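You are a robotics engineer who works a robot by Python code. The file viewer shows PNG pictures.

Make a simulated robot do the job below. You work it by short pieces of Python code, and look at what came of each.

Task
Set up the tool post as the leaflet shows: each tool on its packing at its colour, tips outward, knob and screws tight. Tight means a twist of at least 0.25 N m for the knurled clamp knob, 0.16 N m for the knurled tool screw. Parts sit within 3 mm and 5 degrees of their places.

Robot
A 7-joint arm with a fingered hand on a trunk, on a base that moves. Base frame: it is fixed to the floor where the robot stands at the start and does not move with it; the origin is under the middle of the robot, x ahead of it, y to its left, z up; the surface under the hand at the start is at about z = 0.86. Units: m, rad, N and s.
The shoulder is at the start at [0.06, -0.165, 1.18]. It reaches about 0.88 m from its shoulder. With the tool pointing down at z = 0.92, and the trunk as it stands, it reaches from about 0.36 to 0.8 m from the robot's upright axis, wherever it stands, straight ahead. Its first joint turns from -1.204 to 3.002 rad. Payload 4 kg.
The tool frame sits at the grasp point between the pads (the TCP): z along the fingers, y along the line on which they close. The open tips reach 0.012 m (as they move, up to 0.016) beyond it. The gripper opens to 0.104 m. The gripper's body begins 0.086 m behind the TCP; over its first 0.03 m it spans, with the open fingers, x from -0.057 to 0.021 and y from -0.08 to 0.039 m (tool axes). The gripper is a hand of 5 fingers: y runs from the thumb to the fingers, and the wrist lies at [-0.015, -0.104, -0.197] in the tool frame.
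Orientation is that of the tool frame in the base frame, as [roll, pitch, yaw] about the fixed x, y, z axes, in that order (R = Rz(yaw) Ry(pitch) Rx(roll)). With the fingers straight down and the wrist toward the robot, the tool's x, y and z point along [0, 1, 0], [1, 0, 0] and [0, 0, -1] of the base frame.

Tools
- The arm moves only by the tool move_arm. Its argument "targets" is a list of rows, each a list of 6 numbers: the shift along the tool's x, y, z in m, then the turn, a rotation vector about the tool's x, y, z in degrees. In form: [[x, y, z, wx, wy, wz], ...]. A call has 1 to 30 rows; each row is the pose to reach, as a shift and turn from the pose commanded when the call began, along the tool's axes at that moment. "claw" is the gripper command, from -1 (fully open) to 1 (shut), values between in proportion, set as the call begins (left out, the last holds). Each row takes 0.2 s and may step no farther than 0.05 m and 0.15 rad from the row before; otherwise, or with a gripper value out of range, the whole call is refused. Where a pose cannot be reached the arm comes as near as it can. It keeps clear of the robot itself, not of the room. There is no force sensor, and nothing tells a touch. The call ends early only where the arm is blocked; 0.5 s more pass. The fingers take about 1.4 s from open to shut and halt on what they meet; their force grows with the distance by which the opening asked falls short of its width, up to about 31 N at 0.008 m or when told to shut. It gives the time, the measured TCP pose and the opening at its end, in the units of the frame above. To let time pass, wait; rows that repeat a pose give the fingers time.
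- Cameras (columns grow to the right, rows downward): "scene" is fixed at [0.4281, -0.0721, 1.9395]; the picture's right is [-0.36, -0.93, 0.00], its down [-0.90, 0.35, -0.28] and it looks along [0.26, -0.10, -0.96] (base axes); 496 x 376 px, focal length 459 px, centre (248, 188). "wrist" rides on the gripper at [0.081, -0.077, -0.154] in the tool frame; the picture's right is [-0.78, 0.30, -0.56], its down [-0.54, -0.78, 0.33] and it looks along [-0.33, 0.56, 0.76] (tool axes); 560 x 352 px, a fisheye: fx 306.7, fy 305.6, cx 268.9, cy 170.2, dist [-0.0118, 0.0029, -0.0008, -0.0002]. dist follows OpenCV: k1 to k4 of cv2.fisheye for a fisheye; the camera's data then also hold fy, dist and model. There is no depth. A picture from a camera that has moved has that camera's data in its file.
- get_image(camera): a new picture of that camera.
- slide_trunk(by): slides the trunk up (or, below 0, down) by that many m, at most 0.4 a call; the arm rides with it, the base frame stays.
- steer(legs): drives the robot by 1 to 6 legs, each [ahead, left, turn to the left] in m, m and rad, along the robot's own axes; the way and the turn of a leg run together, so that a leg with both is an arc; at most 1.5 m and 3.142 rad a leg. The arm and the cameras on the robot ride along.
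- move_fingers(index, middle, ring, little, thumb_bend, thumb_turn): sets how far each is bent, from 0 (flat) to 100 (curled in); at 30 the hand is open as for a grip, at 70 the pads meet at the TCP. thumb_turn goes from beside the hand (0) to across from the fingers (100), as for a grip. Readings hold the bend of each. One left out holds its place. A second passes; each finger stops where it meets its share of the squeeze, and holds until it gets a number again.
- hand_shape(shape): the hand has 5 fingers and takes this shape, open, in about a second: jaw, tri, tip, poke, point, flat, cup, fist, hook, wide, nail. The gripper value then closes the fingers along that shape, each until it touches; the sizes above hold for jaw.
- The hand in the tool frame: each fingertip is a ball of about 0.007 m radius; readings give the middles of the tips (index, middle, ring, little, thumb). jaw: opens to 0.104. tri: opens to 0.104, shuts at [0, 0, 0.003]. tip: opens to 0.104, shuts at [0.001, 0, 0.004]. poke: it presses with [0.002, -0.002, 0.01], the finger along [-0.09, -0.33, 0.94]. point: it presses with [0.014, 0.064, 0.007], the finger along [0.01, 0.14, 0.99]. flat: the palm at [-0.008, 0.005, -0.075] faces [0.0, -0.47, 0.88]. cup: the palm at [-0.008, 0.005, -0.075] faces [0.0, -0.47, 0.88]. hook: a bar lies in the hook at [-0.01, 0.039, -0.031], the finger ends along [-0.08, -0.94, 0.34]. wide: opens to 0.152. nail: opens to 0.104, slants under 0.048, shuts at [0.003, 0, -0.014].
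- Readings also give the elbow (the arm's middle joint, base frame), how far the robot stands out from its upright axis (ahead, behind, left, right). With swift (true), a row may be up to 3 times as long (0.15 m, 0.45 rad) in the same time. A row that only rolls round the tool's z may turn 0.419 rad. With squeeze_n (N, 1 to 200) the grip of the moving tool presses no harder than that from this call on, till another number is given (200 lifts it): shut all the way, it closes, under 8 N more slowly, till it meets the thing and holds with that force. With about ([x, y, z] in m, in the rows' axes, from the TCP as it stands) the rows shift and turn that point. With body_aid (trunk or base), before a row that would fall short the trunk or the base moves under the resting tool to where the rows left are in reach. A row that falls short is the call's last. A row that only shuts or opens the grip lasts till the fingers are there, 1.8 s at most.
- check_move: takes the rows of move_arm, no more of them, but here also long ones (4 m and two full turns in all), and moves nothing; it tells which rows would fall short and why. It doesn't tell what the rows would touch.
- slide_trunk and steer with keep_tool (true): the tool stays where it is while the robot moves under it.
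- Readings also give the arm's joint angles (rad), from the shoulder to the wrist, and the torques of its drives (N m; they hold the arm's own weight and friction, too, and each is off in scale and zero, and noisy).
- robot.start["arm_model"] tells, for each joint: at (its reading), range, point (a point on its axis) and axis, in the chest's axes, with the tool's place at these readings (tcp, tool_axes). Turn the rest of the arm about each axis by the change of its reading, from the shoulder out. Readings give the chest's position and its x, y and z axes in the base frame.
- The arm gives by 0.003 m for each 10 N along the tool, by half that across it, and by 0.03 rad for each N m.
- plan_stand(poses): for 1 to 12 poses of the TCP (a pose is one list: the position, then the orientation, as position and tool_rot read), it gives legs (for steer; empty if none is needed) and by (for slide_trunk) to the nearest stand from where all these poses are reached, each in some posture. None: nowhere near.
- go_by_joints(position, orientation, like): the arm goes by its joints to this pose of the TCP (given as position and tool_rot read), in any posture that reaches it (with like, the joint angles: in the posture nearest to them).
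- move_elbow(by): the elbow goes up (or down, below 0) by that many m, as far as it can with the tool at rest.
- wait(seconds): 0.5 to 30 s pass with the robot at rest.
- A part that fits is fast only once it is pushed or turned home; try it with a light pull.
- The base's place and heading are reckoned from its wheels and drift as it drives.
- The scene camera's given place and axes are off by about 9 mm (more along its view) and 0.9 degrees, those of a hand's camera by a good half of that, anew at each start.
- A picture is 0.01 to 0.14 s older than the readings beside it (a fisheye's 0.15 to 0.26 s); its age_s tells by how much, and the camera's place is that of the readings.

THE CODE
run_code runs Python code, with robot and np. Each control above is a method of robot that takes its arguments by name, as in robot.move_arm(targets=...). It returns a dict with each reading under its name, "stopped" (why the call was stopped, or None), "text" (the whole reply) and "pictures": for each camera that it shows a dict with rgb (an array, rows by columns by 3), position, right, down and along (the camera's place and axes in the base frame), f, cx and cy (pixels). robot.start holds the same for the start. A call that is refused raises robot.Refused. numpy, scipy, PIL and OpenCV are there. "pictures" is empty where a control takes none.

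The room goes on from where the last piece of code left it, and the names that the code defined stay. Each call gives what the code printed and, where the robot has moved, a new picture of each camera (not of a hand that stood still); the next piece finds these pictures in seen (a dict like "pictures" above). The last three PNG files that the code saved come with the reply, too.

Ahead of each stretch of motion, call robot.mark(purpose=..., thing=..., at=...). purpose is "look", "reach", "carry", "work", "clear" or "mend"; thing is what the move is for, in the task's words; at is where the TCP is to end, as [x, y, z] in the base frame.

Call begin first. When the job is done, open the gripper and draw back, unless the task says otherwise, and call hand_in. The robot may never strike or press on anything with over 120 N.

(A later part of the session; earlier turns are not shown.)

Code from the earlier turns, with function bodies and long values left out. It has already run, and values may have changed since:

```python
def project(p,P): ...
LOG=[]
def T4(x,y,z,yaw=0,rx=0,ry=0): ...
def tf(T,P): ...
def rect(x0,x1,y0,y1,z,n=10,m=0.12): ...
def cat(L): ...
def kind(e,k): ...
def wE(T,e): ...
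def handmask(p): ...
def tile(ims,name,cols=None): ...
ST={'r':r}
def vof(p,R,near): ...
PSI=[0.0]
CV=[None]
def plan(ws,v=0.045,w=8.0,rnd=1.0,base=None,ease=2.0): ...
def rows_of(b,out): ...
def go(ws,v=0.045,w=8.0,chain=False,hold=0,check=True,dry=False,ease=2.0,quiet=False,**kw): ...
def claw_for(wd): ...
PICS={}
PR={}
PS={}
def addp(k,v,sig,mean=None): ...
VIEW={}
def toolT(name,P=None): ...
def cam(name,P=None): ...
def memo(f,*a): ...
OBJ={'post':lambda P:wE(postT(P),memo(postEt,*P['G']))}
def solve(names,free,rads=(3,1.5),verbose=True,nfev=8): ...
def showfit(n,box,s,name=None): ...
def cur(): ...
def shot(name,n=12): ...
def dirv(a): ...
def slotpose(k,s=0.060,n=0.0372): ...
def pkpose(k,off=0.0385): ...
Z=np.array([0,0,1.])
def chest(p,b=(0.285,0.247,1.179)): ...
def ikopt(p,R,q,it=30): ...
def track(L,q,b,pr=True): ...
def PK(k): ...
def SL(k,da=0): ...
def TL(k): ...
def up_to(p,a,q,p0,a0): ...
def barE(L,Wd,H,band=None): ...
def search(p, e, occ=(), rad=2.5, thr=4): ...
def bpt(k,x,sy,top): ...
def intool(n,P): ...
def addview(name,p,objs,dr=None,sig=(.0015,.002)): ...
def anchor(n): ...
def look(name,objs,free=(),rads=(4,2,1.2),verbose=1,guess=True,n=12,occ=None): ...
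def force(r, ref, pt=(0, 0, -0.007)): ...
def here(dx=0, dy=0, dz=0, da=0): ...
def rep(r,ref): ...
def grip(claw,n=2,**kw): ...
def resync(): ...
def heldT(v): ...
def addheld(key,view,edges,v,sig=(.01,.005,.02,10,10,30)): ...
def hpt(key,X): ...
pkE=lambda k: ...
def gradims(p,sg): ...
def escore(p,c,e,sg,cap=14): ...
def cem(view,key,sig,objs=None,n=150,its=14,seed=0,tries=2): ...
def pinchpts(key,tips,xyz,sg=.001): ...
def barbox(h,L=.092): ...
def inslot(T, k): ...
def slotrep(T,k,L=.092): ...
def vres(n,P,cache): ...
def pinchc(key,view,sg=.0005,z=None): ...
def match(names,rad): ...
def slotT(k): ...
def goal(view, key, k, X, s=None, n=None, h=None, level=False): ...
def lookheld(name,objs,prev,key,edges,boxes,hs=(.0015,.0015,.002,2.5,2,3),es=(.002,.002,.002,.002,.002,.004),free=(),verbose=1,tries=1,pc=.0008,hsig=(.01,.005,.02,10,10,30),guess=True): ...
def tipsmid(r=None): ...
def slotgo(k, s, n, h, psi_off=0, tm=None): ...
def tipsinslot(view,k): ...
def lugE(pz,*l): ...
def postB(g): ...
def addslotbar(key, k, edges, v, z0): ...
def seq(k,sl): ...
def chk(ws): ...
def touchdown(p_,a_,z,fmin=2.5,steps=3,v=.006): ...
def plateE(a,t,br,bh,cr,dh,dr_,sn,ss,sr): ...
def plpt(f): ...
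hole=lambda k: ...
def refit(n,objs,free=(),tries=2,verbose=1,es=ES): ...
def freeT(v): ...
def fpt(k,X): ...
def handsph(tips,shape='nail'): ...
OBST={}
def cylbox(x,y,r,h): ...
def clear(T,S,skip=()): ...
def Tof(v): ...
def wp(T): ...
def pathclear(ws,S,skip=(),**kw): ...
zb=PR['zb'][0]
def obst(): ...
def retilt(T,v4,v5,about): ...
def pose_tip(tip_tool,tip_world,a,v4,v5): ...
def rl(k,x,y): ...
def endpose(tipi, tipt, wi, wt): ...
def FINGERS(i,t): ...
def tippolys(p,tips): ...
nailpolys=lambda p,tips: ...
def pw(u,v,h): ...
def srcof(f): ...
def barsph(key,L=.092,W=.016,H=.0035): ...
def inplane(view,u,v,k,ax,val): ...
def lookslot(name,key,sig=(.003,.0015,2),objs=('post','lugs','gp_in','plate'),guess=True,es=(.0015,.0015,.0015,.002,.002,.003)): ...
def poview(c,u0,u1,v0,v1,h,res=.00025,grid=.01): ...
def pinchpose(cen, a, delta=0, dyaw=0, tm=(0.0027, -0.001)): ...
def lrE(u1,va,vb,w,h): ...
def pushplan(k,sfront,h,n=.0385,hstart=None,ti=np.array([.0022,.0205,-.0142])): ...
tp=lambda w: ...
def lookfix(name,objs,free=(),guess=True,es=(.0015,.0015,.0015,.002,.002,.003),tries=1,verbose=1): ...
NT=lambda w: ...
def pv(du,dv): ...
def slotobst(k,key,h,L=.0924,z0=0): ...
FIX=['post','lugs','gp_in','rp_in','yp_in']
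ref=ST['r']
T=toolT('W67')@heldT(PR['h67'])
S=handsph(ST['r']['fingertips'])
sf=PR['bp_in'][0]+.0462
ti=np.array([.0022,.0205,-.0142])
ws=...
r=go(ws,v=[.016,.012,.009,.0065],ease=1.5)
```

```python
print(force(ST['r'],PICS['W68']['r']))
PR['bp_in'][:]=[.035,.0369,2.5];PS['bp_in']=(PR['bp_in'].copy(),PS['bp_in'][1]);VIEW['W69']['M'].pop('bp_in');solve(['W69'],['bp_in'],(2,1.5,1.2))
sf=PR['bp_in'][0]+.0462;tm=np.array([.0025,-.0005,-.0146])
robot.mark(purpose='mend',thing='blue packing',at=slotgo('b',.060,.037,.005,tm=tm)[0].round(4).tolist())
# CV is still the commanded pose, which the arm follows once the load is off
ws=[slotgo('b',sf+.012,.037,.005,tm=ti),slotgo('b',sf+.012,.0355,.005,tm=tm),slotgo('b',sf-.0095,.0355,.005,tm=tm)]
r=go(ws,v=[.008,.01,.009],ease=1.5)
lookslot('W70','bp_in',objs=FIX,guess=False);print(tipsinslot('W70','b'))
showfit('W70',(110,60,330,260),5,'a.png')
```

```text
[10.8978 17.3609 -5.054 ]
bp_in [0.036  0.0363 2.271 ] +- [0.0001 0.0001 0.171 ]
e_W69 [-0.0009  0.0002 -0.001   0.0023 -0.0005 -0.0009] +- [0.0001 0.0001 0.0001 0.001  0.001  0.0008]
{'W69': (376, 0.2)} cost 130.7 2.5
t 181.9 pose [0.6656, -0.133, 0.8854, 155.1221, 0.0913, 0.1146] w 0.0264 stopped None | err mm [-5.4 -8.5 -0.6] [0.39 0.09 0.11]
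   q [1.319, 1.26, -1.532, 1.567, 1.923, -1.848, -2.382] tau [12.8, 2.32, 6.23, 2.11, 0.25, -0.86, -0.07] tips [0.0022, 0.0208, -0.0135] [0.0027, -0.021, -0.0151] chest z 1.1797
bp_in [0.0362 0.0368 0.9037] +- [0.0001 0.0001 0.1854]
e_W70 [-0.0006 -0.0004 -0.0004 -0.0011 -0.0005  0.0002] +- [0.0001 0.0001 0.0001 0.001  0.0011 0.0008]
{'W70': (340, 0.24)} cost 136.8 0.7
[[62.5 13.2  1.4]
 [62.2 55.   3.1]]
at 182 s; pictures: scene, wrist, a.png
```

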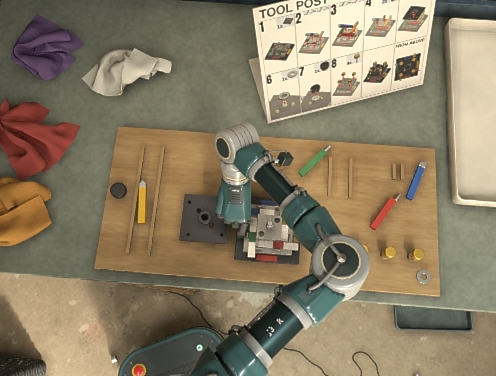

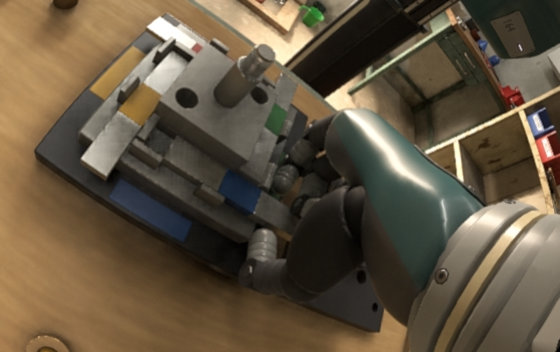

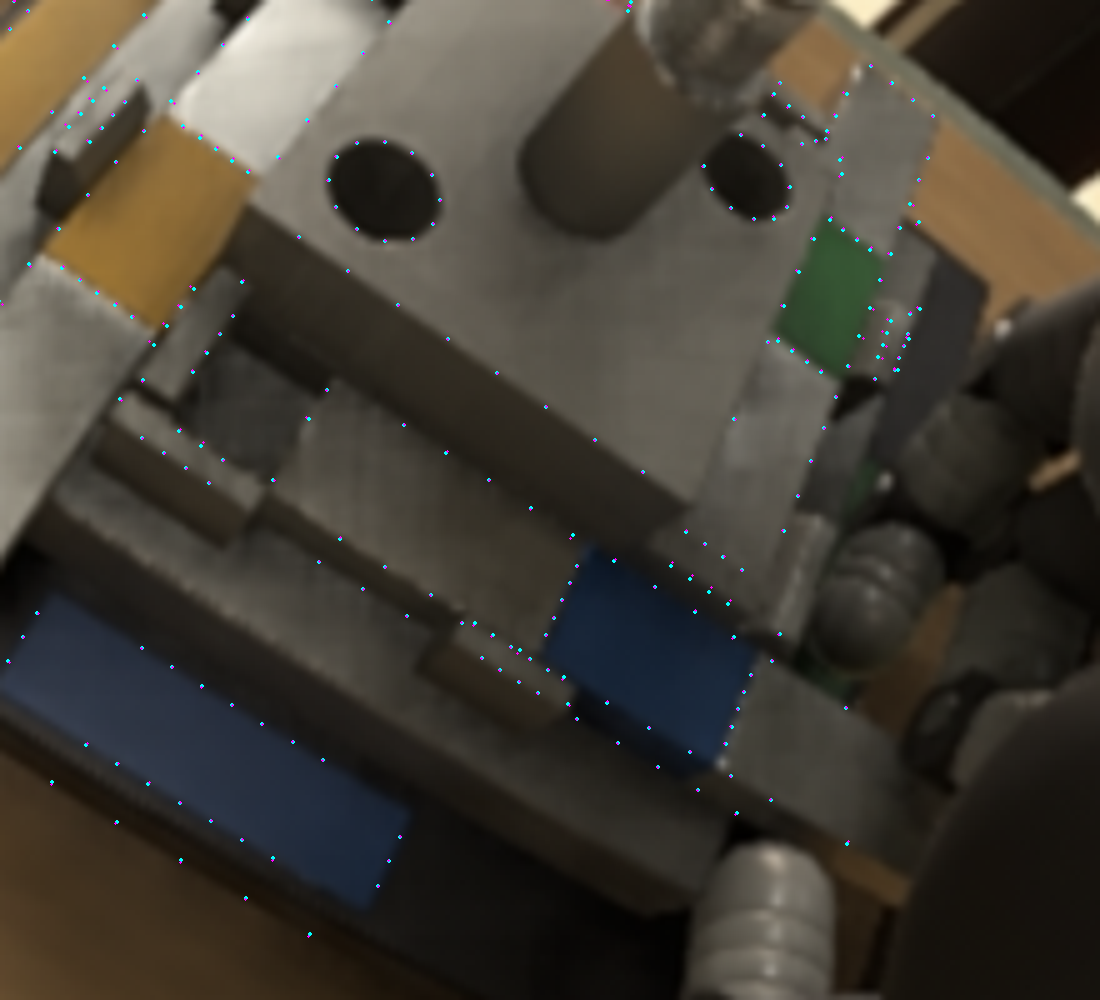

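```python
print(LOG[-2]['text']);print();print(LOG[-1]['text'])
print([ (w_[0].round(4).tolist(),round(w_[1],2)) for w_ in ws], CV[0])
```

```text
t: 180.0
position: [0.6963, -0.1238, 0.8887]
tool_rot: [-3.137, 0.003, -2.017]
width: 0.0285
shape: nail
bend: [69.0, 93.0, 95.0, 96.0, 50.0, 100.0]
fingertips: [[0.002, 0.0224, -0.0128], [-0.009, -0.003, -0.0482], [-0.0248, -0.0075, -0.0559], [-0.0358, -0.0077, -0.0616], [0.0027, -0.021, -0.0151]]
joint angles: [1.347, 1.182, -1.541, 1.464, 1.936, -1.862, -2.391]
joint torques: [11.87, 8.77, 3.48, -3.16, -2.21, -4.89, 0.06]
elbow: [0.4857, -0.2234, 1.1459]
joints allow a turn about the tool's z of: [5.061, -0.698]
trunk travel left (down, up): [-0.675, 0.235]
robot x, y, heading: [0.2852, 0.2496, -0.004]
stands out: [0.572, 0.24, 0.24, 0.533]
chest position: [0.2886, 0.2503, 1.1801]
chest axes: [[1.0, -0.0059, -0.0038], [0.0059, 1.0, 0.0002], [0.0038, -0.0002, 1.0]]

t: 181.9
position: [0.6656, -0.133, 0.8854]
tool_rot: [-3.14, -0.002, -2.005]
width: 0.0264
shape: nail
bend: [71.0, 93.0, 95.0, 96.0, 50.0, 100.0]
fingertips: [[0.0022, 0.0208, -0.0135], [-0.009, -0.003, -0.0482], [-0.0248, -0.0075, -0.0559], [-0.0358, -0.0077, -0.0616], [0.0027, -0.021, -0.0151]]
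joint angles: [1.319, 1.26, -1.532, 1.567, 1.923, -1.848, -2.382]
joint torques: [12.8, 2.32, 6.23, 2.11, 0.25, -0.86, -0.07]
elbow: [0.4569, -0.2326, 1.1497]
joints allow a turn about the tool's z of: [2.269, -0.873]
trunk travel left (down, up): [-0.675, 0.235]
robot x, y, heading: [0.285, 0.2492, -0.006]
stands out: [0.543, 0.24, 0.24, 0.548]
chest position: [0.2853, 0.2458, 1.1797]
chest axes: [[1.0, -0.0076, -0.002], [0.0076, 1.0, 0.0037], [0.002, -0.0037, 1.0]]
[([0.7004, -0.115, 0.8864], np.float64(154.73)), ([0.6801, -0.1051, 0.886], np.float64(154.73)), ([0.671, -0.1245, 0.886], np.float64(154.73))] [  0.671   -0.1245   0.886  154.733    0.       0.    ]
at 182 s; pictures: none, as the robot has not moved
```

```python
r=go([slotgo('b',sf-.0095,.0365,.006,tm=tm)],v=.01,ease=0,check=False)
lookslot('W71','bp_in',objs=FIX,guess=False);print(tipsinslot('W71','b'),r['chest position'])
```

```text
t 182.6 pose [0.6719, -0.1244, 0.888, 154.6063, -0.034, 0.1146] w 0.0274 stopped None | err mm [0.  0.6 1. ] [-0.13 -0.03  0.11]
   q [1.325, 1.237, -1.525, 1.56, 1.936, -1.852, -2.354] tau [13.38, 1.39, 6.55, 1.75, 0.48, -0.56, -0.13] tips [0.0022, 0.0208, -0.0135] [0.0017, -0.0215, -0.0147] chest z 1.1797
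bp_in [0.0363 0.0368 0.7673] +- [0.0001 0.0001 0.1601]
e_W71 [-0.0007 -0.0007 -0.0013  0.0011 -0.0018 -0.0074] +- [0.0001 0.0001 0.0001 0.001  0.001  0.0008]
{'W71': (363, 0.27)} cost 147.7 16.2
[[71.9 14.6  4.5]
 [72.6 56.9  5.8]] [0.2854, 0.2458, 1.1797]
at 183 s; pictures: scene, wrist
```

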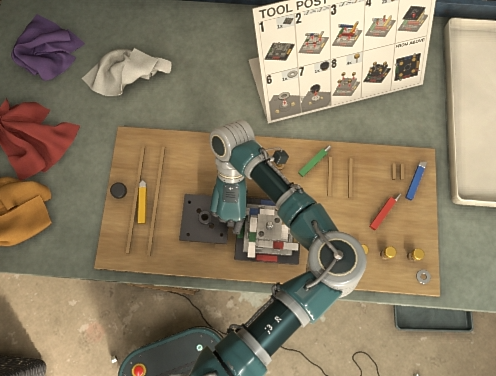

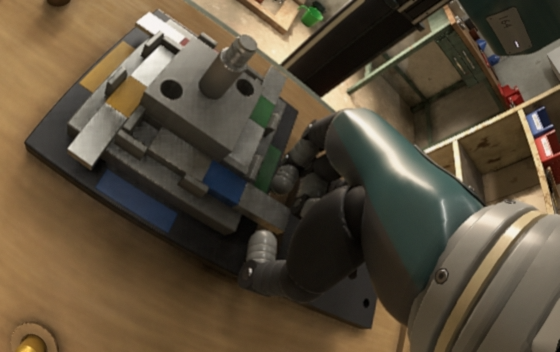

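```python
def chestT(l):
    T=np.eye(4);A=np.array(l['chest axes']).T;u_,s_,vt=np.linalg.svd(A);T[:3,:3]=u_@vt;T[:3,3]=l['chest position'];return T
def flexerr(l0,l1):
    D=chestT(l1)@np.linalg.inv(chestT(l0));p_=np.array(l1['position']);e=tf(D,p_)-p_;e[2]-=l1['chest position'][2]-l0['chest position'][2];return e
for l0,l1 in zip(LOG[-52:],LOG[-51:]):
    print(l1['t'],(flexerr(l0,l1)*1000).round(1),l1['chest position'],l1['robot x, y, heading'])
```

```text
86.2 [ 0.  -1.2  0.4] [0.284, 0.2458, 1.1813] [0.285, 0.2503, -0.009]
88.6 [ 1.3 -1.2 -0.9] [0.2854, 0.2443, 1.1809] [0.2851, 0.2503, -0.007]
92.0 [-0.8  0.5  0.6] [0.2846, 0.2451, 1.179] [0.285, 0.2503, -0.009]
94.3 [-0.2  0.2  0.2] [0.2843, 0.2453, 1.179] [0.285, 0.2502, -0.007]
98.1 [ 1.   0.3 -0.8] [0.2854, 0.2453, 1.1779] [0.285, 0.2503, -0.007]
101.0 [-0.  0. -0.] [0.2854, 0.2453, 1.1779] [0.285, 0.2503, -0.007]
102.3 [-0.9  0.6  0.7] [0.2844, 0.2462, 1.1815] [0.285, 0.2502, -0.009]
103.2 [0.4 0.2 0.1] [0.2847, 0.2464, 1.1814] [0.285, 0.2503, -0.007]
104.1 [-0.3 -0.4 -0.2] [0.2847, 0.2461, 1.1814] [0.285, 0.2502, -0.009]
105.1 [ 0.5 -2.2 -0.6] [0.2851, 0.2436, 1.1825] [0.285, 0.2503, -0.007]
106.2 [ 0.  -0.1  0. ] [0.2851, 0.2435, 1.1826] [0.285, 0.2503, -0.007]
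109.9 [-1.   2.6  0.8] [0.2838, 0.2464, 1.1801] [0.285, 0.2503, -0.007]
110.6 [ 0.2 -0.2 -0.1] [0.284, 0.2462, 1.1801] [0.285, 0.2503, -0.007]
111.8 [-0.2  0.1  0.2] [0.2837, 0.2464, 1.1801] [0.285, 0.2502, -0.007]
112.2 [0.1 0.3 0. ] [0.2838, 0.2467, 1.1801] [0.285, 0.2502, -0.007]
113.9 [-1.9  0.1  0.1] [0.2818, 0.2468, 1.1801] [0.285, 0.2503, -0.007]
116.0 [ 1.3 -0.1 -0.1] [0.2831, 0.2466, 1.1837] [0.285, 0.2503, -0.007]
117.7 [ 0.4  0.1 -0.1] [0.2836, 0.2467, 1.1802] [0.285, 0.2502, -0.009]
122.6 [ 2.8  0.1 -2.3] [0.2875, 0.247, 1.1815] [0.285, 0.2503, -0.007]
124.2 [-1.6  0.6  0.7] [0.2856, 0.2477, 1.1816] [0.285, 0.2503, -0.007]
125.5 [ 0.3  0.2 -0.2] [0.286, 0.2479, 1.1816] [0.2851, 0.2503, -0.007]
127.0 [ 1.6 -1.5 -0.6] [0.2878, 0.2463, 1.1807] [0.285, 0.2502, -0.007]
128.1 [-0.   0.1 -0. ] [0.2878, 0.2464, 1.1806] [0.285, 0.2503, -0.007]
132.5 [-2.9 -0.4  0.1] [0.2843, 0.2456, 1.1778] [0.285, 0.2503, -0.007]
133.8 [ 0.1  0.  -0. ] [0.2844, 0.2456, 1.1778] [0.285, 0.2503, -0.007]
135.2 [0.3 0.4 0.1] [0.2846, 0.246, 1.1778] [0.285, 0.2503, -0.007]
136.7 [-0.3 -0.3 -0.1] [0.2844, 0.2457, 1.1778] [0.285, 0.2502, -0.007]
139.4 [ 0.9 -0.8 -0.3] [0.2854, 0.2448, 1.1784] [0.285, 0.2502, -0.007]
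140.7 [-0.3  0.1  0.1] [0.2851, 0.245, 1.1784] [0.285, 0.2503, -0.007]
144.1 [ 1.7  0.2 -0.3] [0.2871, 0.2455, 1.18] [0.285, 0.2503, -0.007]
145.1 [-1.4  0.4  0.4] [0.2855, 0.246, 1.1801] [0.285, 0.2502, -0.009]
146.4 [-0.7 -0.4  0.5] [0.2845, 0.2457, 1.1799] [0.285, 0.2502, -0.009]
147.9 [ 0.9  0.5 -0.9] [0.2858, 0.246, 1.1787] [0.2851, 0.2503, -0.007]
151.0 [ 0.  -0.1 -0. ] [0.2858, 0.2459, 1.1787] [0.285, 0.2503, -0.007]
152.2 [-0.9  0.8  0.7] [0.2845, 0.2469, 1.1783] [0.285, 0.2503, -0.007]
154.1 [ 1.4 -0.5 -0.7] [0.2862, 0.2462, 1.178] [0.285, 0.2503, -0.007]
155.1 [-1.3  0.5  0.3] [0.2847, 0.2468, 1.1783] [0.285, 0.2503, -0.009]
159.2 [-0.4  0.4  0.3] [0.2842, 0.2473, 1.1783] [0.285, 0.2503, -0.007]
163.3 [ 1.4 -0.6 -0.7] [0.286, 0.2466, 1.1807] [0.285, 0.2502, -0.007]
164.3 [1.3 0.1 0.4] [0.2871, 0.2468, 1.1814] [0.285, 0.2503, -0.009]
165.8 [-2.8  1.4  0.6] [0.2841, 0.2485, 1.1807] [0.285, 0.2503, -0.007]
167.3 [ 0.6 -0.4  0.1] [0.2845, 0.248, 1.1802] [0.285, 0.2503, -0.007]
168.0 [ 0.4 -1.2 -0.4] [0.2851, 0.2467, 1.1792] [0.2851, 0.2502, -0.009]
169.5 [ 1.2 -0.9 -0.9] [0.2867, 0.2456, 1.1804] [0.285, 0.2502, -0.007]
172.8 [-0.3 -0.3  0. ] [0.2863, 0.2452, 1.1805] [0.285, 0.2503, -0.007]
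174.0 [ 0.  0. -0.] [0.2863, 0.2452, 1.1805] [0.285, 0.2503, -0.007]
175.4 [0.1 0.3 0.2] [0.2863, 0.2456, 1.1805] [0.285, 0.2503, -0.007]
177.1 [ 0.2  0.1 -0.1] [0.2865, 0.2457, 1.1803] [0.285, 0.2502, -0.007]
180.0 [2.2 4.3 0.6] [0.2886, 0.2503, 1.1801] [0.2852, 0.2496, -0.004]
181.9 [-3.4 -4.1 -0.7] [0.2853, 0.2458, 1.1797] [0.285, 0.2492, -0.006]
182.6 [-0.  -0.1 -0.1] [0.2854, 0.2458, 1.1797] [0.2851, 0.2493, -0.008]
at 183 s; pictures: none, as the robot has not moved
```

```python
def anchor(n,flex=True):
    T=toolT(n);v=vof(T[:3,3],T[:3,:3],PSI[0])
    if flex: v[:3]-=flexerr(LOG[-2],LOG[-1])
    CV[0]=v;return v
ref=ST['r']
r=go([here(dy=-.0012,da=-.4)],v=.004,ease=0,hold=2,check=False,quiet=True,claw=1,squeeze_n=9);rep(r,ref)
robot.mark(purpose='work',thing='blue packing',at=here(dx=.0126)[0].round(4).tolist())
r=go([here(dx=.006)],v=.004,ease=.5,quiet=True);rep(r,ref)
PR['bp_in'][:]=[.030,.0367,0]
lookslot('W72','bp_in',objs=FIX,guess=False);print(tipsinslot('W72','b'))
showfit('W72',(110,60,330,260),5,'a.png')
```

```text
z 0.8879 cmd 0.887 F [-0.3  0.7 -0.1] tips [0.0031, 0.0114, -0.0134] [0.0018, -0.0155, -0.0151] w 0.0123
z 0.8861 cmd 0.887 F [0.4 1.1 1.3] tips [0.0035, 0.0126, -0.014] [0.0029, -0.0139, -0.0141] w 0.0107
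bp_in [0.0297 0.0363 0.9404] +- [0.0001 0.0001 0.1916]
e_W72 [ 0.0001  0.0009 -0.0001  0.0006 -0.0001  0.0012] +- [0.0001 0.0001 0.0001 0.001  0.001  0.0008]
{'W72': (360, 0.21)} cost 143.2 0.8
[[64.6 23.7  3.5]
 [65.  50.2  3.5]]
at 185 s; pictures: scene, wrist, a.png
```

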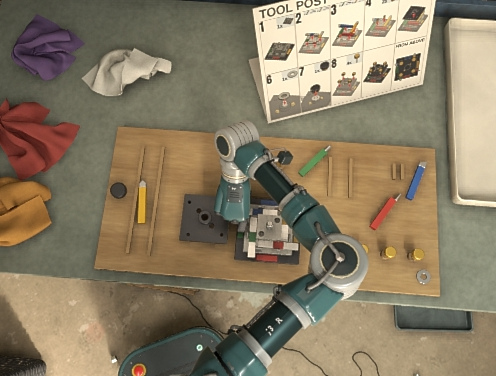

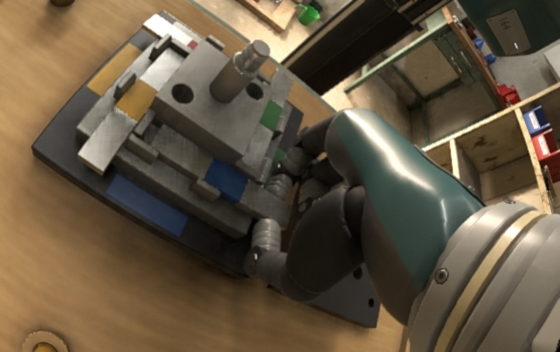

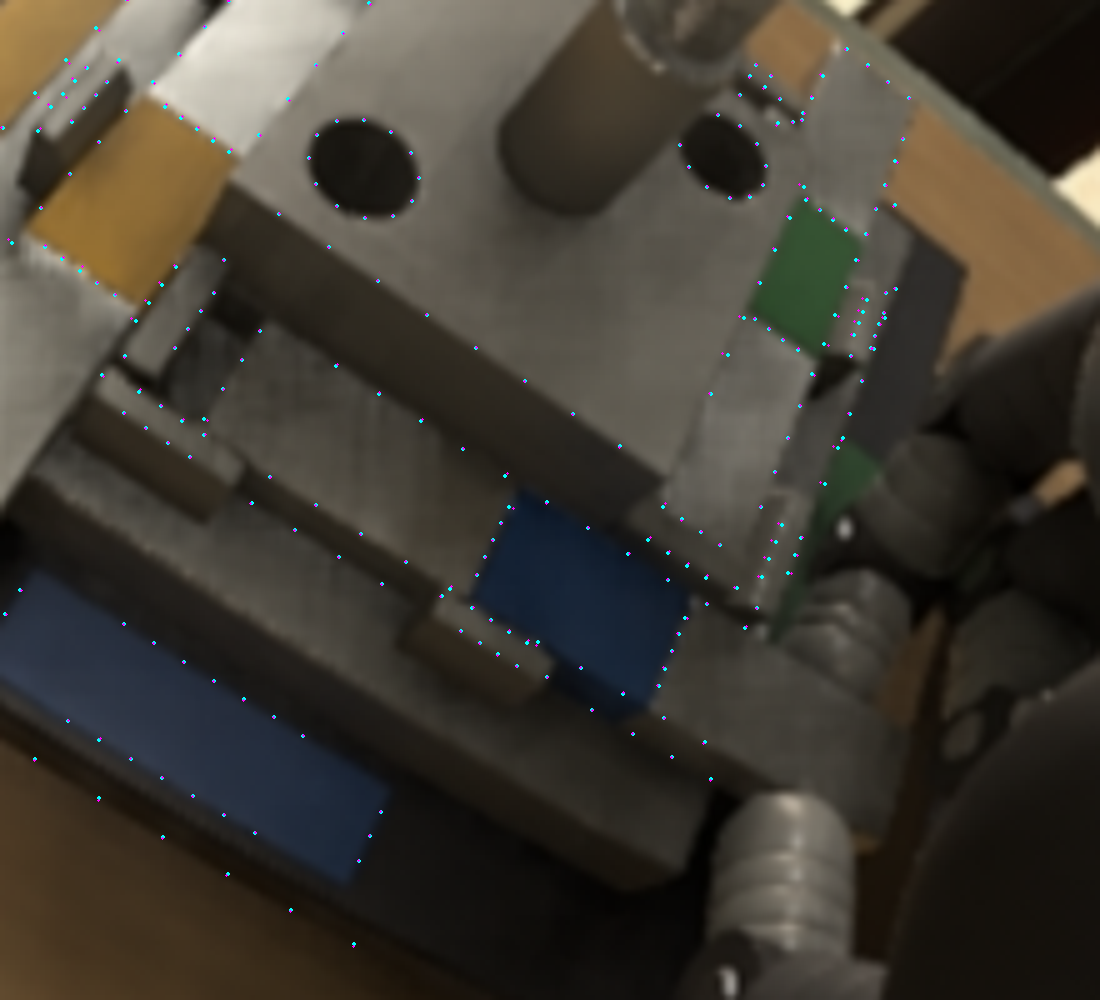

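```python
r=go([here(dx=.001,dy=-.0005,dz=.0045),here(dx=.0063,dy=-.0008,dz=.0048)],v=.004,ease=.8,quiet=True);rep(r,ref)
r=grip(claw_for(.027),2,squeeze_n=200)
PR['bp_in'][:]=[.0238,.0367,0]
lookslot('W73','bp_in',objs=FIX,guess=False);print(tipsinslot('W73','b'))
showfit('W73',(110,60,330,260),5,'a.png')
```

```text
z 0.8922 cmd 0.8918 F [ 0.1  1.  -0.7] tips [0.0035, 0.0126, -0.014] [0.0034, -0.0142, -0.0145] w 0.01
t 187.6 pose [0.6697, -0.1362, 0.8922, 154.1479, 0.2631, 0.0] w 0.0273 stopped None | err mm [1.3 0.7 0.4] [-0.19  0.26  0.  ]
   q [1.326, 1.262, -1.515, 1.555, 1.93, -1.864, -2.372] tau [13.48, 1.51, 6.47, 1.98, 0.4, -0.67, -0.15] tips [0.001, 0.0206, -0.014] [0.0016, -0.0221, -0.0153] chest z 1.1797
bp_in [ 0.0246  0.037  -0.3464] +- [0.0001 0.0001 0.161 ]
e_W73 [-0.0013 -0.0014 -0.0008 -0.     -0.0004  0.0023] +- [0.0001 0.0001 0.0001 0.001  0.0011 0.0008]
{'W73': (372, 0.23)} cost 155.0 3.3
[[62.4 17.2  9.7]
 [61.2 59.9 11.3]]
at 188 s; pictures: scene, wrist, a.png
```

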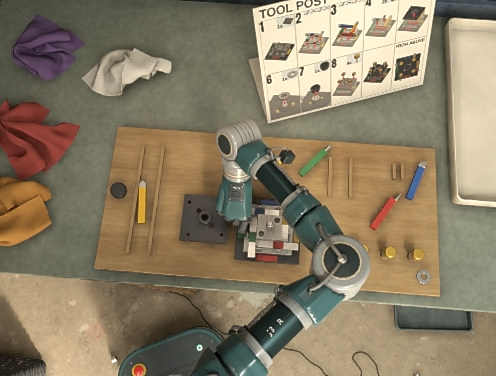

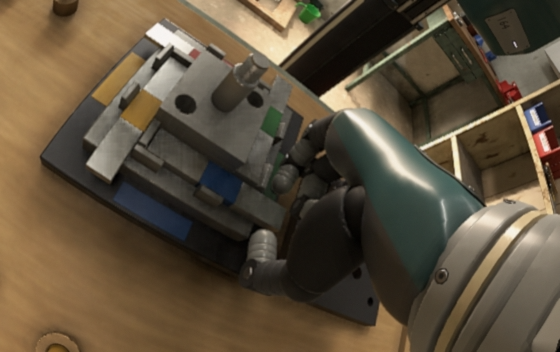

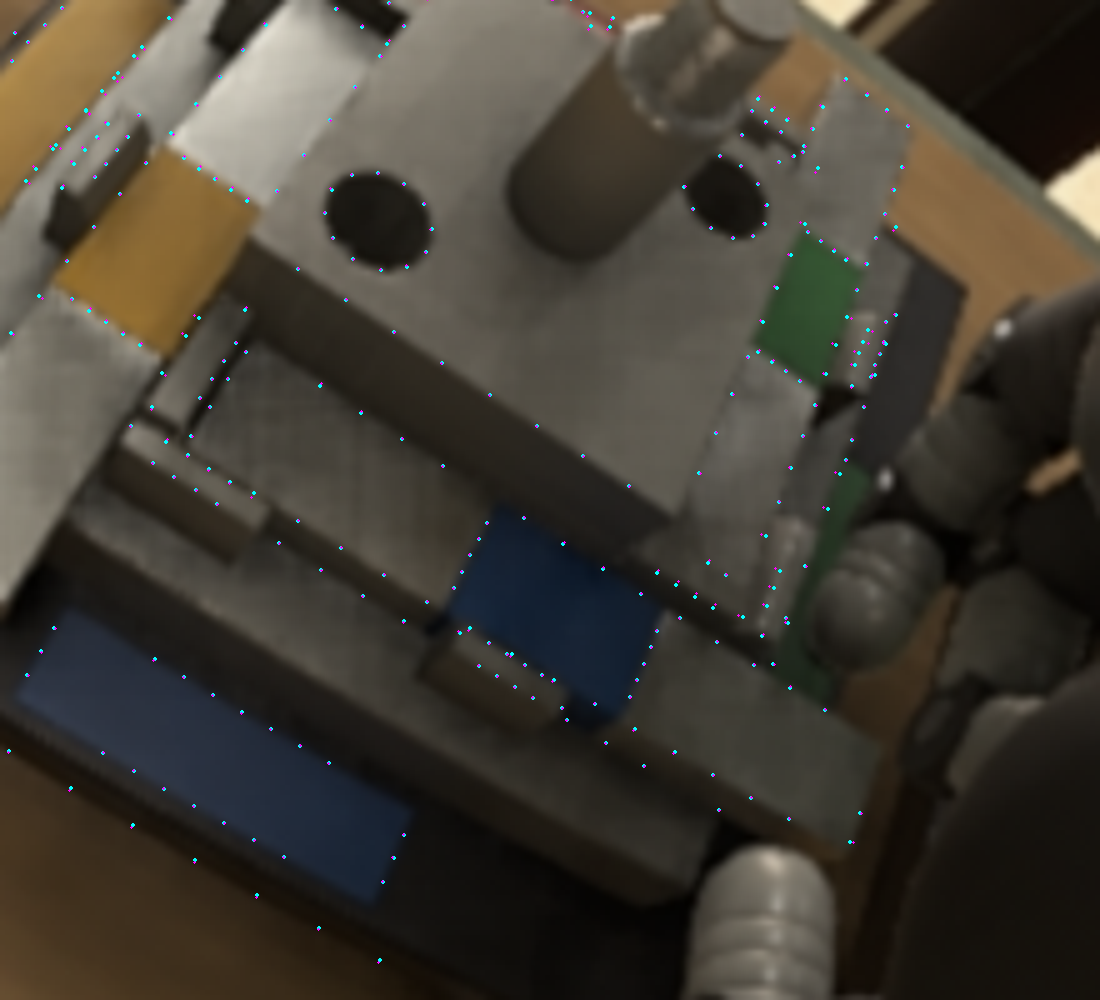

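```python
OBST['bp']=slotobst('b','bp_in',.0072);FIX=['post','lugs','gp_in','rp_in','yp_in','bp_in']
def poly(pts,z,ns,m=.15):
    P=[];D=[];N=[];c=np.c_[np.array(pts,float),np.full(len(pts),z)]
    for i,n_ in enumerate(ns):
        a,b=c[i],c[(i+1)%len(c)];d=(b-a)/np.linalg.norm(b-a)
        for t in (np.linspace(m,1-m,n_) if n_>1 else [.5]*n_): P.append(a+(b-a)*t);D.append(d);N.append([d[1],-d[0],0])
    return np.array(P),np.array(D),np.array(N)
def toolE(Lb,Lp,Lt,Wd,H):
    x0=.046;x1=x0-Lb;x2=x1-Lp;x3=x2-Lt;w=Wd/2
    pts=[(x2,-w),(x0,-w),(x0,w),(x2,w),(x3,0)];ns=(18,4,18,3,3)
    return cat([kind(poly(pts,H,ns,.1),1),kind(poly(pts,H,ns,.1),4),kind(poly(pts,0,ns,.1),5),kind(poly([(x1,-w),(x1,w)],H,(5,0),.2),0)])
addp('TG',[.09,.008,.008,.016],[.004,.003,.003,.001])
for k,h in(('g',.011),('b',.013),('y',.015),('r',.017)): addp(k+'th',[h],[.002])
tlE=lambda k:(lambda P:memo(toolE,*P['TG'],P[k+'th'][0]))
def addtool(key,v,sig=(.006,.006,4)):
    # v: x, y of the point 46 mm from the rear, direction of the tip
    addp(key,v,sig);OBJ[key]=lambda P:wE(T4(*P[key][:2],P['zb'][0],P[key][2]+180),tlE(key[0])(P))
addtool('yt',np.r_[pw(41,310.3,0)[:2],-19.0])
print(cem('W45','yt',(.003,.002,1.5),n=80,its=10))
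vs=['W45','W46','W48','W56','W57','W58','W61','W63','W64']
for v in vs: VIEW[v]['objs'].append('yt')
solve(vs,['yt','TG','yth'],(3,2,1.5,1.2))
tile([showfit('W45',(0,30,130,180),5),showfit('W64',(170,40,320,190),5)],'a.png')
```

```text
(np.float64(46.9499593848196), array([  0.7727,   0.0843, -19.367 ]))
yt [  0.7739   0.0841 -18.9796] +- [0.0001 0.0001 0.0503]
TG [0.0876 0.0098 0.0081 0.016 ] +- [0.0001 0.0002 0.0003 0.0001]
yth [0.0133] +- [0.0001]
{'W45': (192, 0.1), 'W46': (178, 0.1), 'W48': (186, 0.1), 'W56': (261, 0.1), 'W57': (252, 0.1), 'W58': (264, 0.1), 'W61': (278, 0.11), 'W63': (250, 0.11), 'W64': (292, 0.1)} cost 354.4 35.5
at 188 s; pictures: a.png
```

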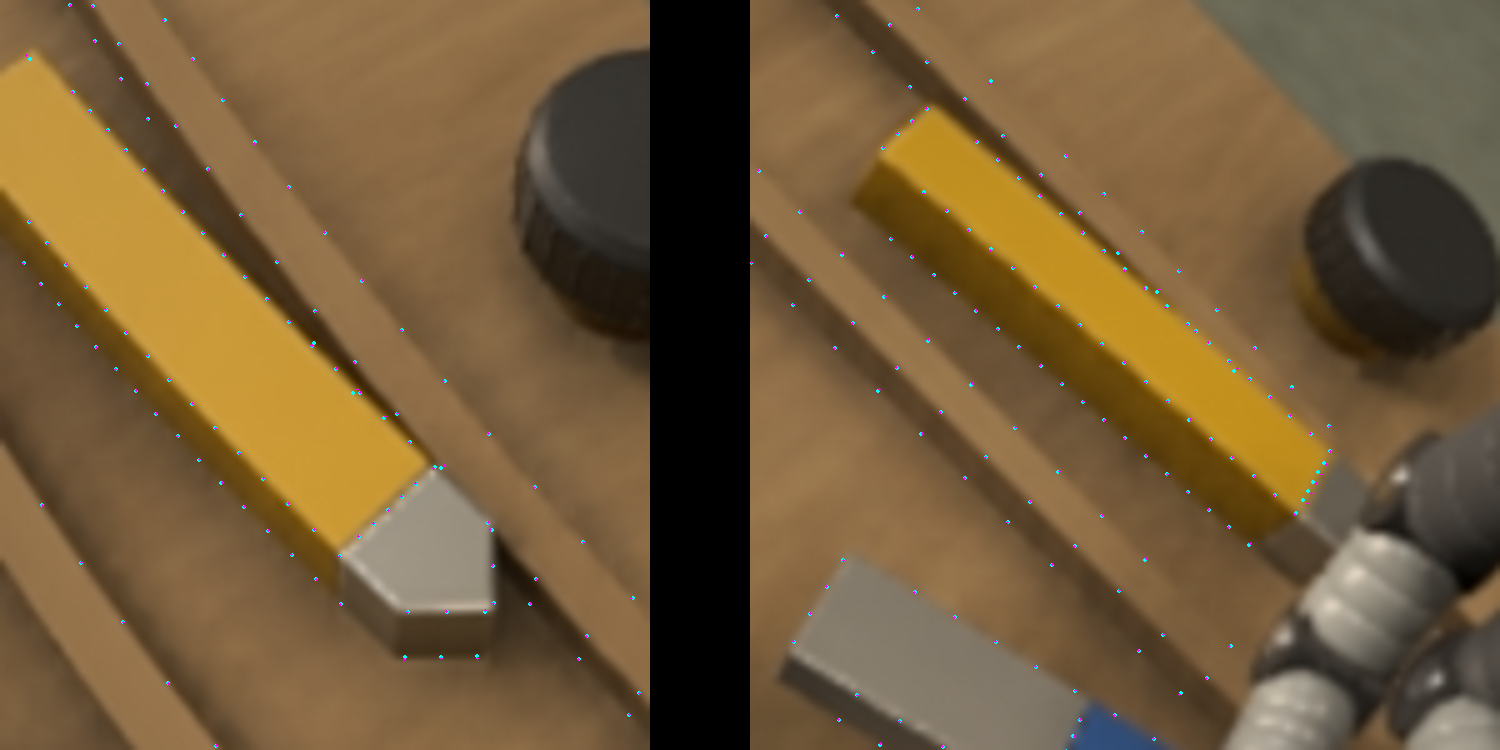

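```python
for k,h in(('g',.0093),('b',.0113),('r',.0153)): addp(k+'th',[h],[.001])
addtool('gt',[.731,-.34,-66],(.01,.01,5));addtool('rt',[.555,-.448,-58],(.01,.01,5));addtool('bt',[.597,-.553,-46],(.01,.01,5))
for k in('gt','rt','bt'): print(k,cem('S7',k,(.007,.007,4),n=150,its=14,tries=3))
VIEW['S7']['objs']=['gt','rt','bt'];solve(['S7'],['gt','rt','bt'],(1.5,1.2))
showfit('S7',(290,135,440,240),9,'a.png')
for k in('gt','rt','bt'):
    print(k,[v for v in VIEW if v[0]=='W' and (lambda uv:(5<uv[0]<555 and 5<uv[1]<347 and handmask(VIEW[v]['p'])[int(uv[1]),int(uv[0])]==0))(project(cam(v),np.r_[PR[k][:2],zb+.01]))])
```

```text
gt (np.float64(38.081546096490776), array([  0.7267,  -0.3424, -66.4562]))
rt (np.float64(47.00057750566753), array([  0.5474,  -0.4486, -58.8327]))
bt (np.float64(57.03283552332272), array([  0.5906,  -0.5555, -46.4839]))
gt [  0.7277  -0.345  -66.0262] +- [0.0003 0.0005 0.5069]
rt [  0.5489  -0.4497 -58.6979] +- [0.0003 0.0005 0.4541]
bt [  0.5913  -0.5561 -46.3468] +- [0.0004 0.0004 0.5911]
{'S7': (122, 0.12)} cost 29.1 1.2
gt ['W0', 'W23', 'W24', 'W25', 'W26', 'W27', 'W28', 'W29', 'W30', 'W31', 'W32', 'W33', 'W34', 'W39', 'W40', 'W41', 'W42', 'W43', 'W44', 'W55']
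rt ['W0', 'W28']
bt ['W24', 'W25', 'W26', 'W29']
at 188 s; pictures: a.png
```

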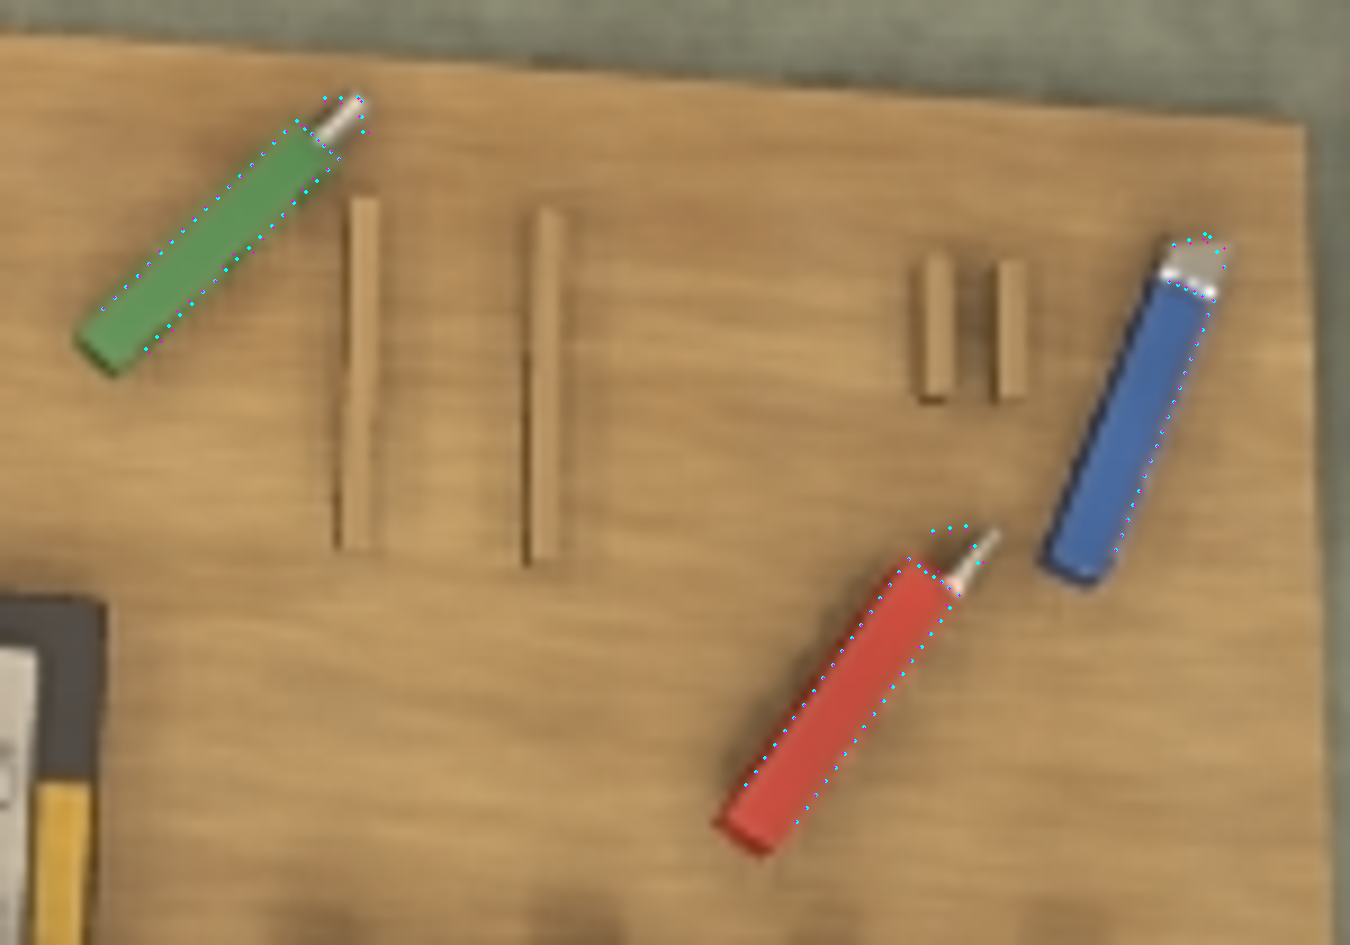

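```python
def tpinch(key,fromrear,h,dyaw=0,tm=(.003,-.001)):
    p,a=pinchpose(PR[key],PR[key][2],fromrear-.046,dyaw,tm);return (p+Z*(zb+h-.0145),a)
def test(ws,v=.045,w=8):
    b,out=plan(ws,v,w,base=CV[0]);sub=out[np.unique(np.linspace(0,len(out)-1,min(30,len(out))).round().astype(int))]
    print(len(out),robot.check_move(targets=rows_of(b,sub))['text'].split('\nt:')[0][:700])
up_=lambda w_,d:(w_[0]+Z*d,)+tuple(w_[1:])
for k,s_ in(('rt','r'),('bt','b'),('gt','g')):
    w=tpinch(k,.062,.012);g=slotgo(s_,.04,.037,.02,tm=tm);g=(g[0],{'r':-25.3,'b':154.7,'g':-115.3}[s_])
    print(k,w);test([here(dz=.09),up_(w,.09),w]);test([here(dz=.09),up_(w,.09),w,up_(w,.07),up_(g,.05),g])
```

```text
rt (array([ 0.5597, -0.4654,  0.867 ]), np.float64(31.30208600923541))
22 every row is in reach
fingertips at the last pose, as now bent (base frame): [[0.575, -0.451, 0.882], [0.559, -0.473, 0.915], [0.565, -0.488, 0.925], [0.571, -0.498, 0.931], [0.538, -0.473, 0.882]]
32 every row is in reach
fingertips at the last pose, as now bent (base frame): [[0.576, -0.205, 0.915], [0.548, -0.204, 0.948], [0.539, -0.218, 0.958], [0.533, -0.228, 0.964], [0.537, -0.187, 0.916]]
bt (array([ 0.6052, -0.5692,  0.867 ]), np.float64(43.65321522536406))
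20 would fall short: row 12, 13, 14, 15, 16, 17, 18, 19, 20 (row 12: joint 6 at its end (1 is at the shoulder); short by 0.008 m and 0.035 rad; no clear posture reaches the last pose from here; it does with the base 0.0 m ahead and -0.2 to the left; with body_aid the robot looks for a place from which the rows are in reach)
fingertips at the last pose, as now bent (base frame): [[0.617, -0.551, 0.882], [0.606, -0.576, 0.915], [0.615, -0.59, 0.925], [0.623, -0.599, 0.931], [0.586, -0.581, 0.883]]
37 would fall short: row 11, 12, 13, 14, 15, 16, 17, 18, 19, 20 (row 11: joint 6 at its end (1 is at the shoulder); short by 0.033 m and 0.14 rad; another posture of the arm reaches the last pose; with body_aid the robot looks for a place from which the rows are in reach)
fingertips at the last pose, as now bent (base frame): [[0.639, -0.146, 0.915], [0.666, -0.146, 0.948], [0.675, -0.133, 0.958], [0.681, -0.122, 0.964], [0.677, -0.164, 0.916]]
gt (array([ 0.7363, -0.362 ,  0.867 ]), np.float64(23.97384058279924))
23 every row is in reach
fingertips at the last pose, as now bent (base frame): [[0.754, -0.35, 0.882], [0.735, -0.37, 0.915], [0.739, -0.386, 0.925], [0.744, -0.397, 0.931], [0.715, -0.368, 0.883]]
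43 every row is in reach
fingertips at the last pose, as now bent (base frame): [[0.577, -0.144, 0.915], [0.578, -0.117, 0.948], [0.565, -0.107, 0.958], [0.554, -0.102, 0.964], [0.596, -0.105, 0.916]]
at 188 s; pictures: scene, wrist
```

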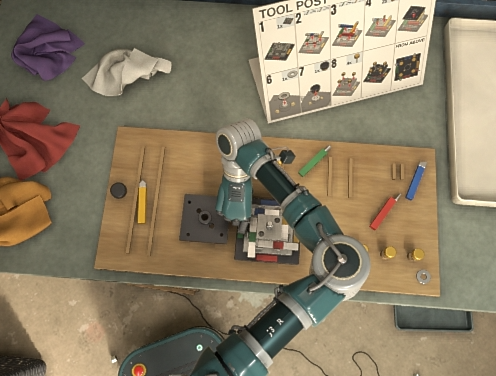

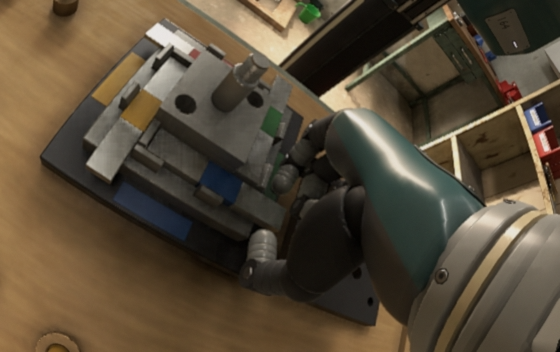

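```python
def toolobst(key): return (T4(*PR[key][:2],zb,PR[key][2]+180),[(-.06,.046,-.008,.008,0,PR[key[0]+'th'][0])])
for k in('gt','rt','bt','yt'): OBST[k]=toolobst(k)
cl=lambda w_,S,skip=():print([(round(float(x[0])*1000,1),)+x[1:] for x in clear(Tof(w_),S,skip)[:3]])
for fr in(.058,.062,.066,.079):
  for h in(.008,.0095):
    print(fr,h,end=' ');cl(tpinch('gt',fr,h,tm=(.003,-.003)),handsph(NT(.024)),('gt',))
w=tpinch('gt',.062,.009)
anchor('W73');S=handsph(ST['r']['fingertips'])
ws=[here(dx=-.006,dz=.03),(np.r_[pw(90,40,0)[:2],zb+.075],140),(np.r_[pw(170,-80,0)[:2],zb+.06],40),up_(w,.022)]
pathclear(ws,S);test(ws)
```

```text
0.058 0.008 [(-0.3, 'railA', 18), (0.1, 'board', 15), (42.4, 'railB', 19)]
0.058 0.0095 [(1.0, 'railA', 18), (1.6, 'board', 15), (42.7, 'railB', 19)]
0.062 0.008 [(-1.3, 'railA', 18), (0.1, 'board', 15), (39.8, 'railB', 19)]
0.062 0.0095 [(0.1, 'railA', 17), (1.6, 'board', 15), (40.1, 'railB', 19)]
0.066 0.008 [(-2.6, 'railA', 17), (0.1, 'board', 15), (37.2, 'railB', 19)]
0.066 0.0095 [(-1.2, 'railA', 17), (1.6, 'board', 15), (37.6, 'railB', 19)]
0.079 0.008 [(-5.7, 'railA', 15), (0.1, 'board', 15), (28.9, 'railB', 19)]
0.079 0.0095 [(-4.8, 'railA', 15), (1.6, 'board', 15), (29.4, 'railB', 19)]
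{'post': (np.float64(5.0), 0.0, 2), 'bp': (np.float64(5.5), 0.0, 0), 'gp': (np.float64(10.7), 0.0, 1), 'gt': (np.float64(18.0), 0.99, 15)}
19 every row is in reach
fingertips at the last pose, as now bent (base frame): [[0.755, -0.35, 0.9], [0.737, -0.37, 0.933], [0.741, -0.386, 0.943], [0.746, -0.397, 0.949], [0.716, -0.368, 0.901]]
at 188 s; pictures: scene, wrist
```

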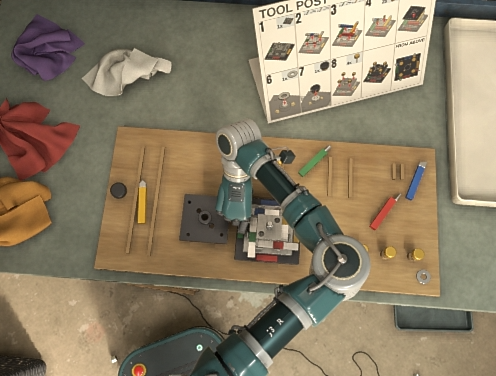

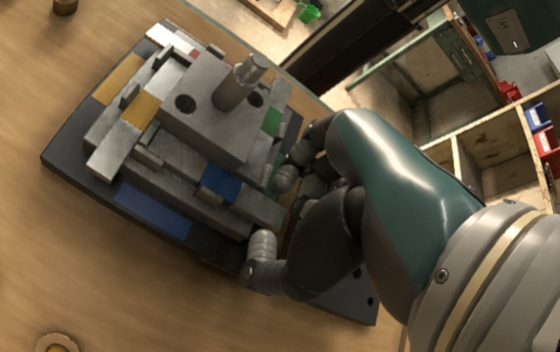

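```python
robot.mark(purpose='reach',thing='green tool',at=w[0].round(4).tolist())
r=go(ws,v=[.02,.045,.045,.025],claw=claw_for(.026))
addtool('gt2',PR['gt'],(.005,.005,3))
def tool_body_only(Lb,Wd,H):
    return cat([kind(rect(.046-Lb,.046,-Wd/2,Wd/2,H,(16,4,16,4),.1),1),kind(rect(.046-Lb,.046,-Wd/2,Wd/2,H,(16,4,16,0),.1),4),kind(rect(.046-Lb,.046,-Wd/2,Wd/2,0,(16,4,16,0),.1),5)])
tlE=lambda k:((lambda P:memo(toolE,*P['TG'],P[k+'th'][0])) if k=='y' else (lambda P:memo(tool_body_only,P['TG'][0],P['TG'][3],P[k+'th'][0])))
lookfix('W74',['post','lugs','railA','railB'],guess=False,es=(.002,.002,.002,.002,.002,.003),tries=2)
cem('W74','gt2',(.003,.003,2),n=90,its=11,tries=2);VIEW['W74']['objs'].append('gt2');solve(['W74'],['gt2'],(2,1.5,1.2))
print((intool('W74',np.r_[PR['gt2'][:2],zb])*1000).round(1))
showfit('W74',(0,0,400,340),4,'a.png')
```

```text
t 192.4 pose [0.7344, -0.3641, 0.8858, 23.8468, 0.1485, 0.0573] w 0.0264 stopped None | err mm [-1.9 -2.1 -0.2] [-0.13  0.15  0.06]
   q [1.173, 1.503, -1.459, 1.047, 2.299, -0.967, -1.164] tau [9.29, 4.76, 6.63, 0.03, 0.49, 0.34, -0.14] tips [0.0021, 0.0206, -0.0134] [0.0016, -0.0221, -0.0153] chest z 1.183
e_W74 [-0.0017 -0.0017 -0.0009  0.0015 -0.0009  0.0005] +- [0.0001 0.0001 0.0002 0.0018 0.0014 0.0008]
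{'W74': (83, 0.17)} cost 18.3 3.8
gt2 [  0.7277  -0.3441 -66.3045] +- [0.0002 0.0004 0.1815]
e_W74 [-0.0017 -0.0017 -0.0009  0.0016 -0.0008  0.0005] +- [0.0001 0.0001 0.0002 0.0018 0.0014 0.0008]
{'W74': (126, 0.1)} cost 21.1 3.9
[20.9  3.1 14.8]
at 192 s; pictures: scene, wrist, a.png
```

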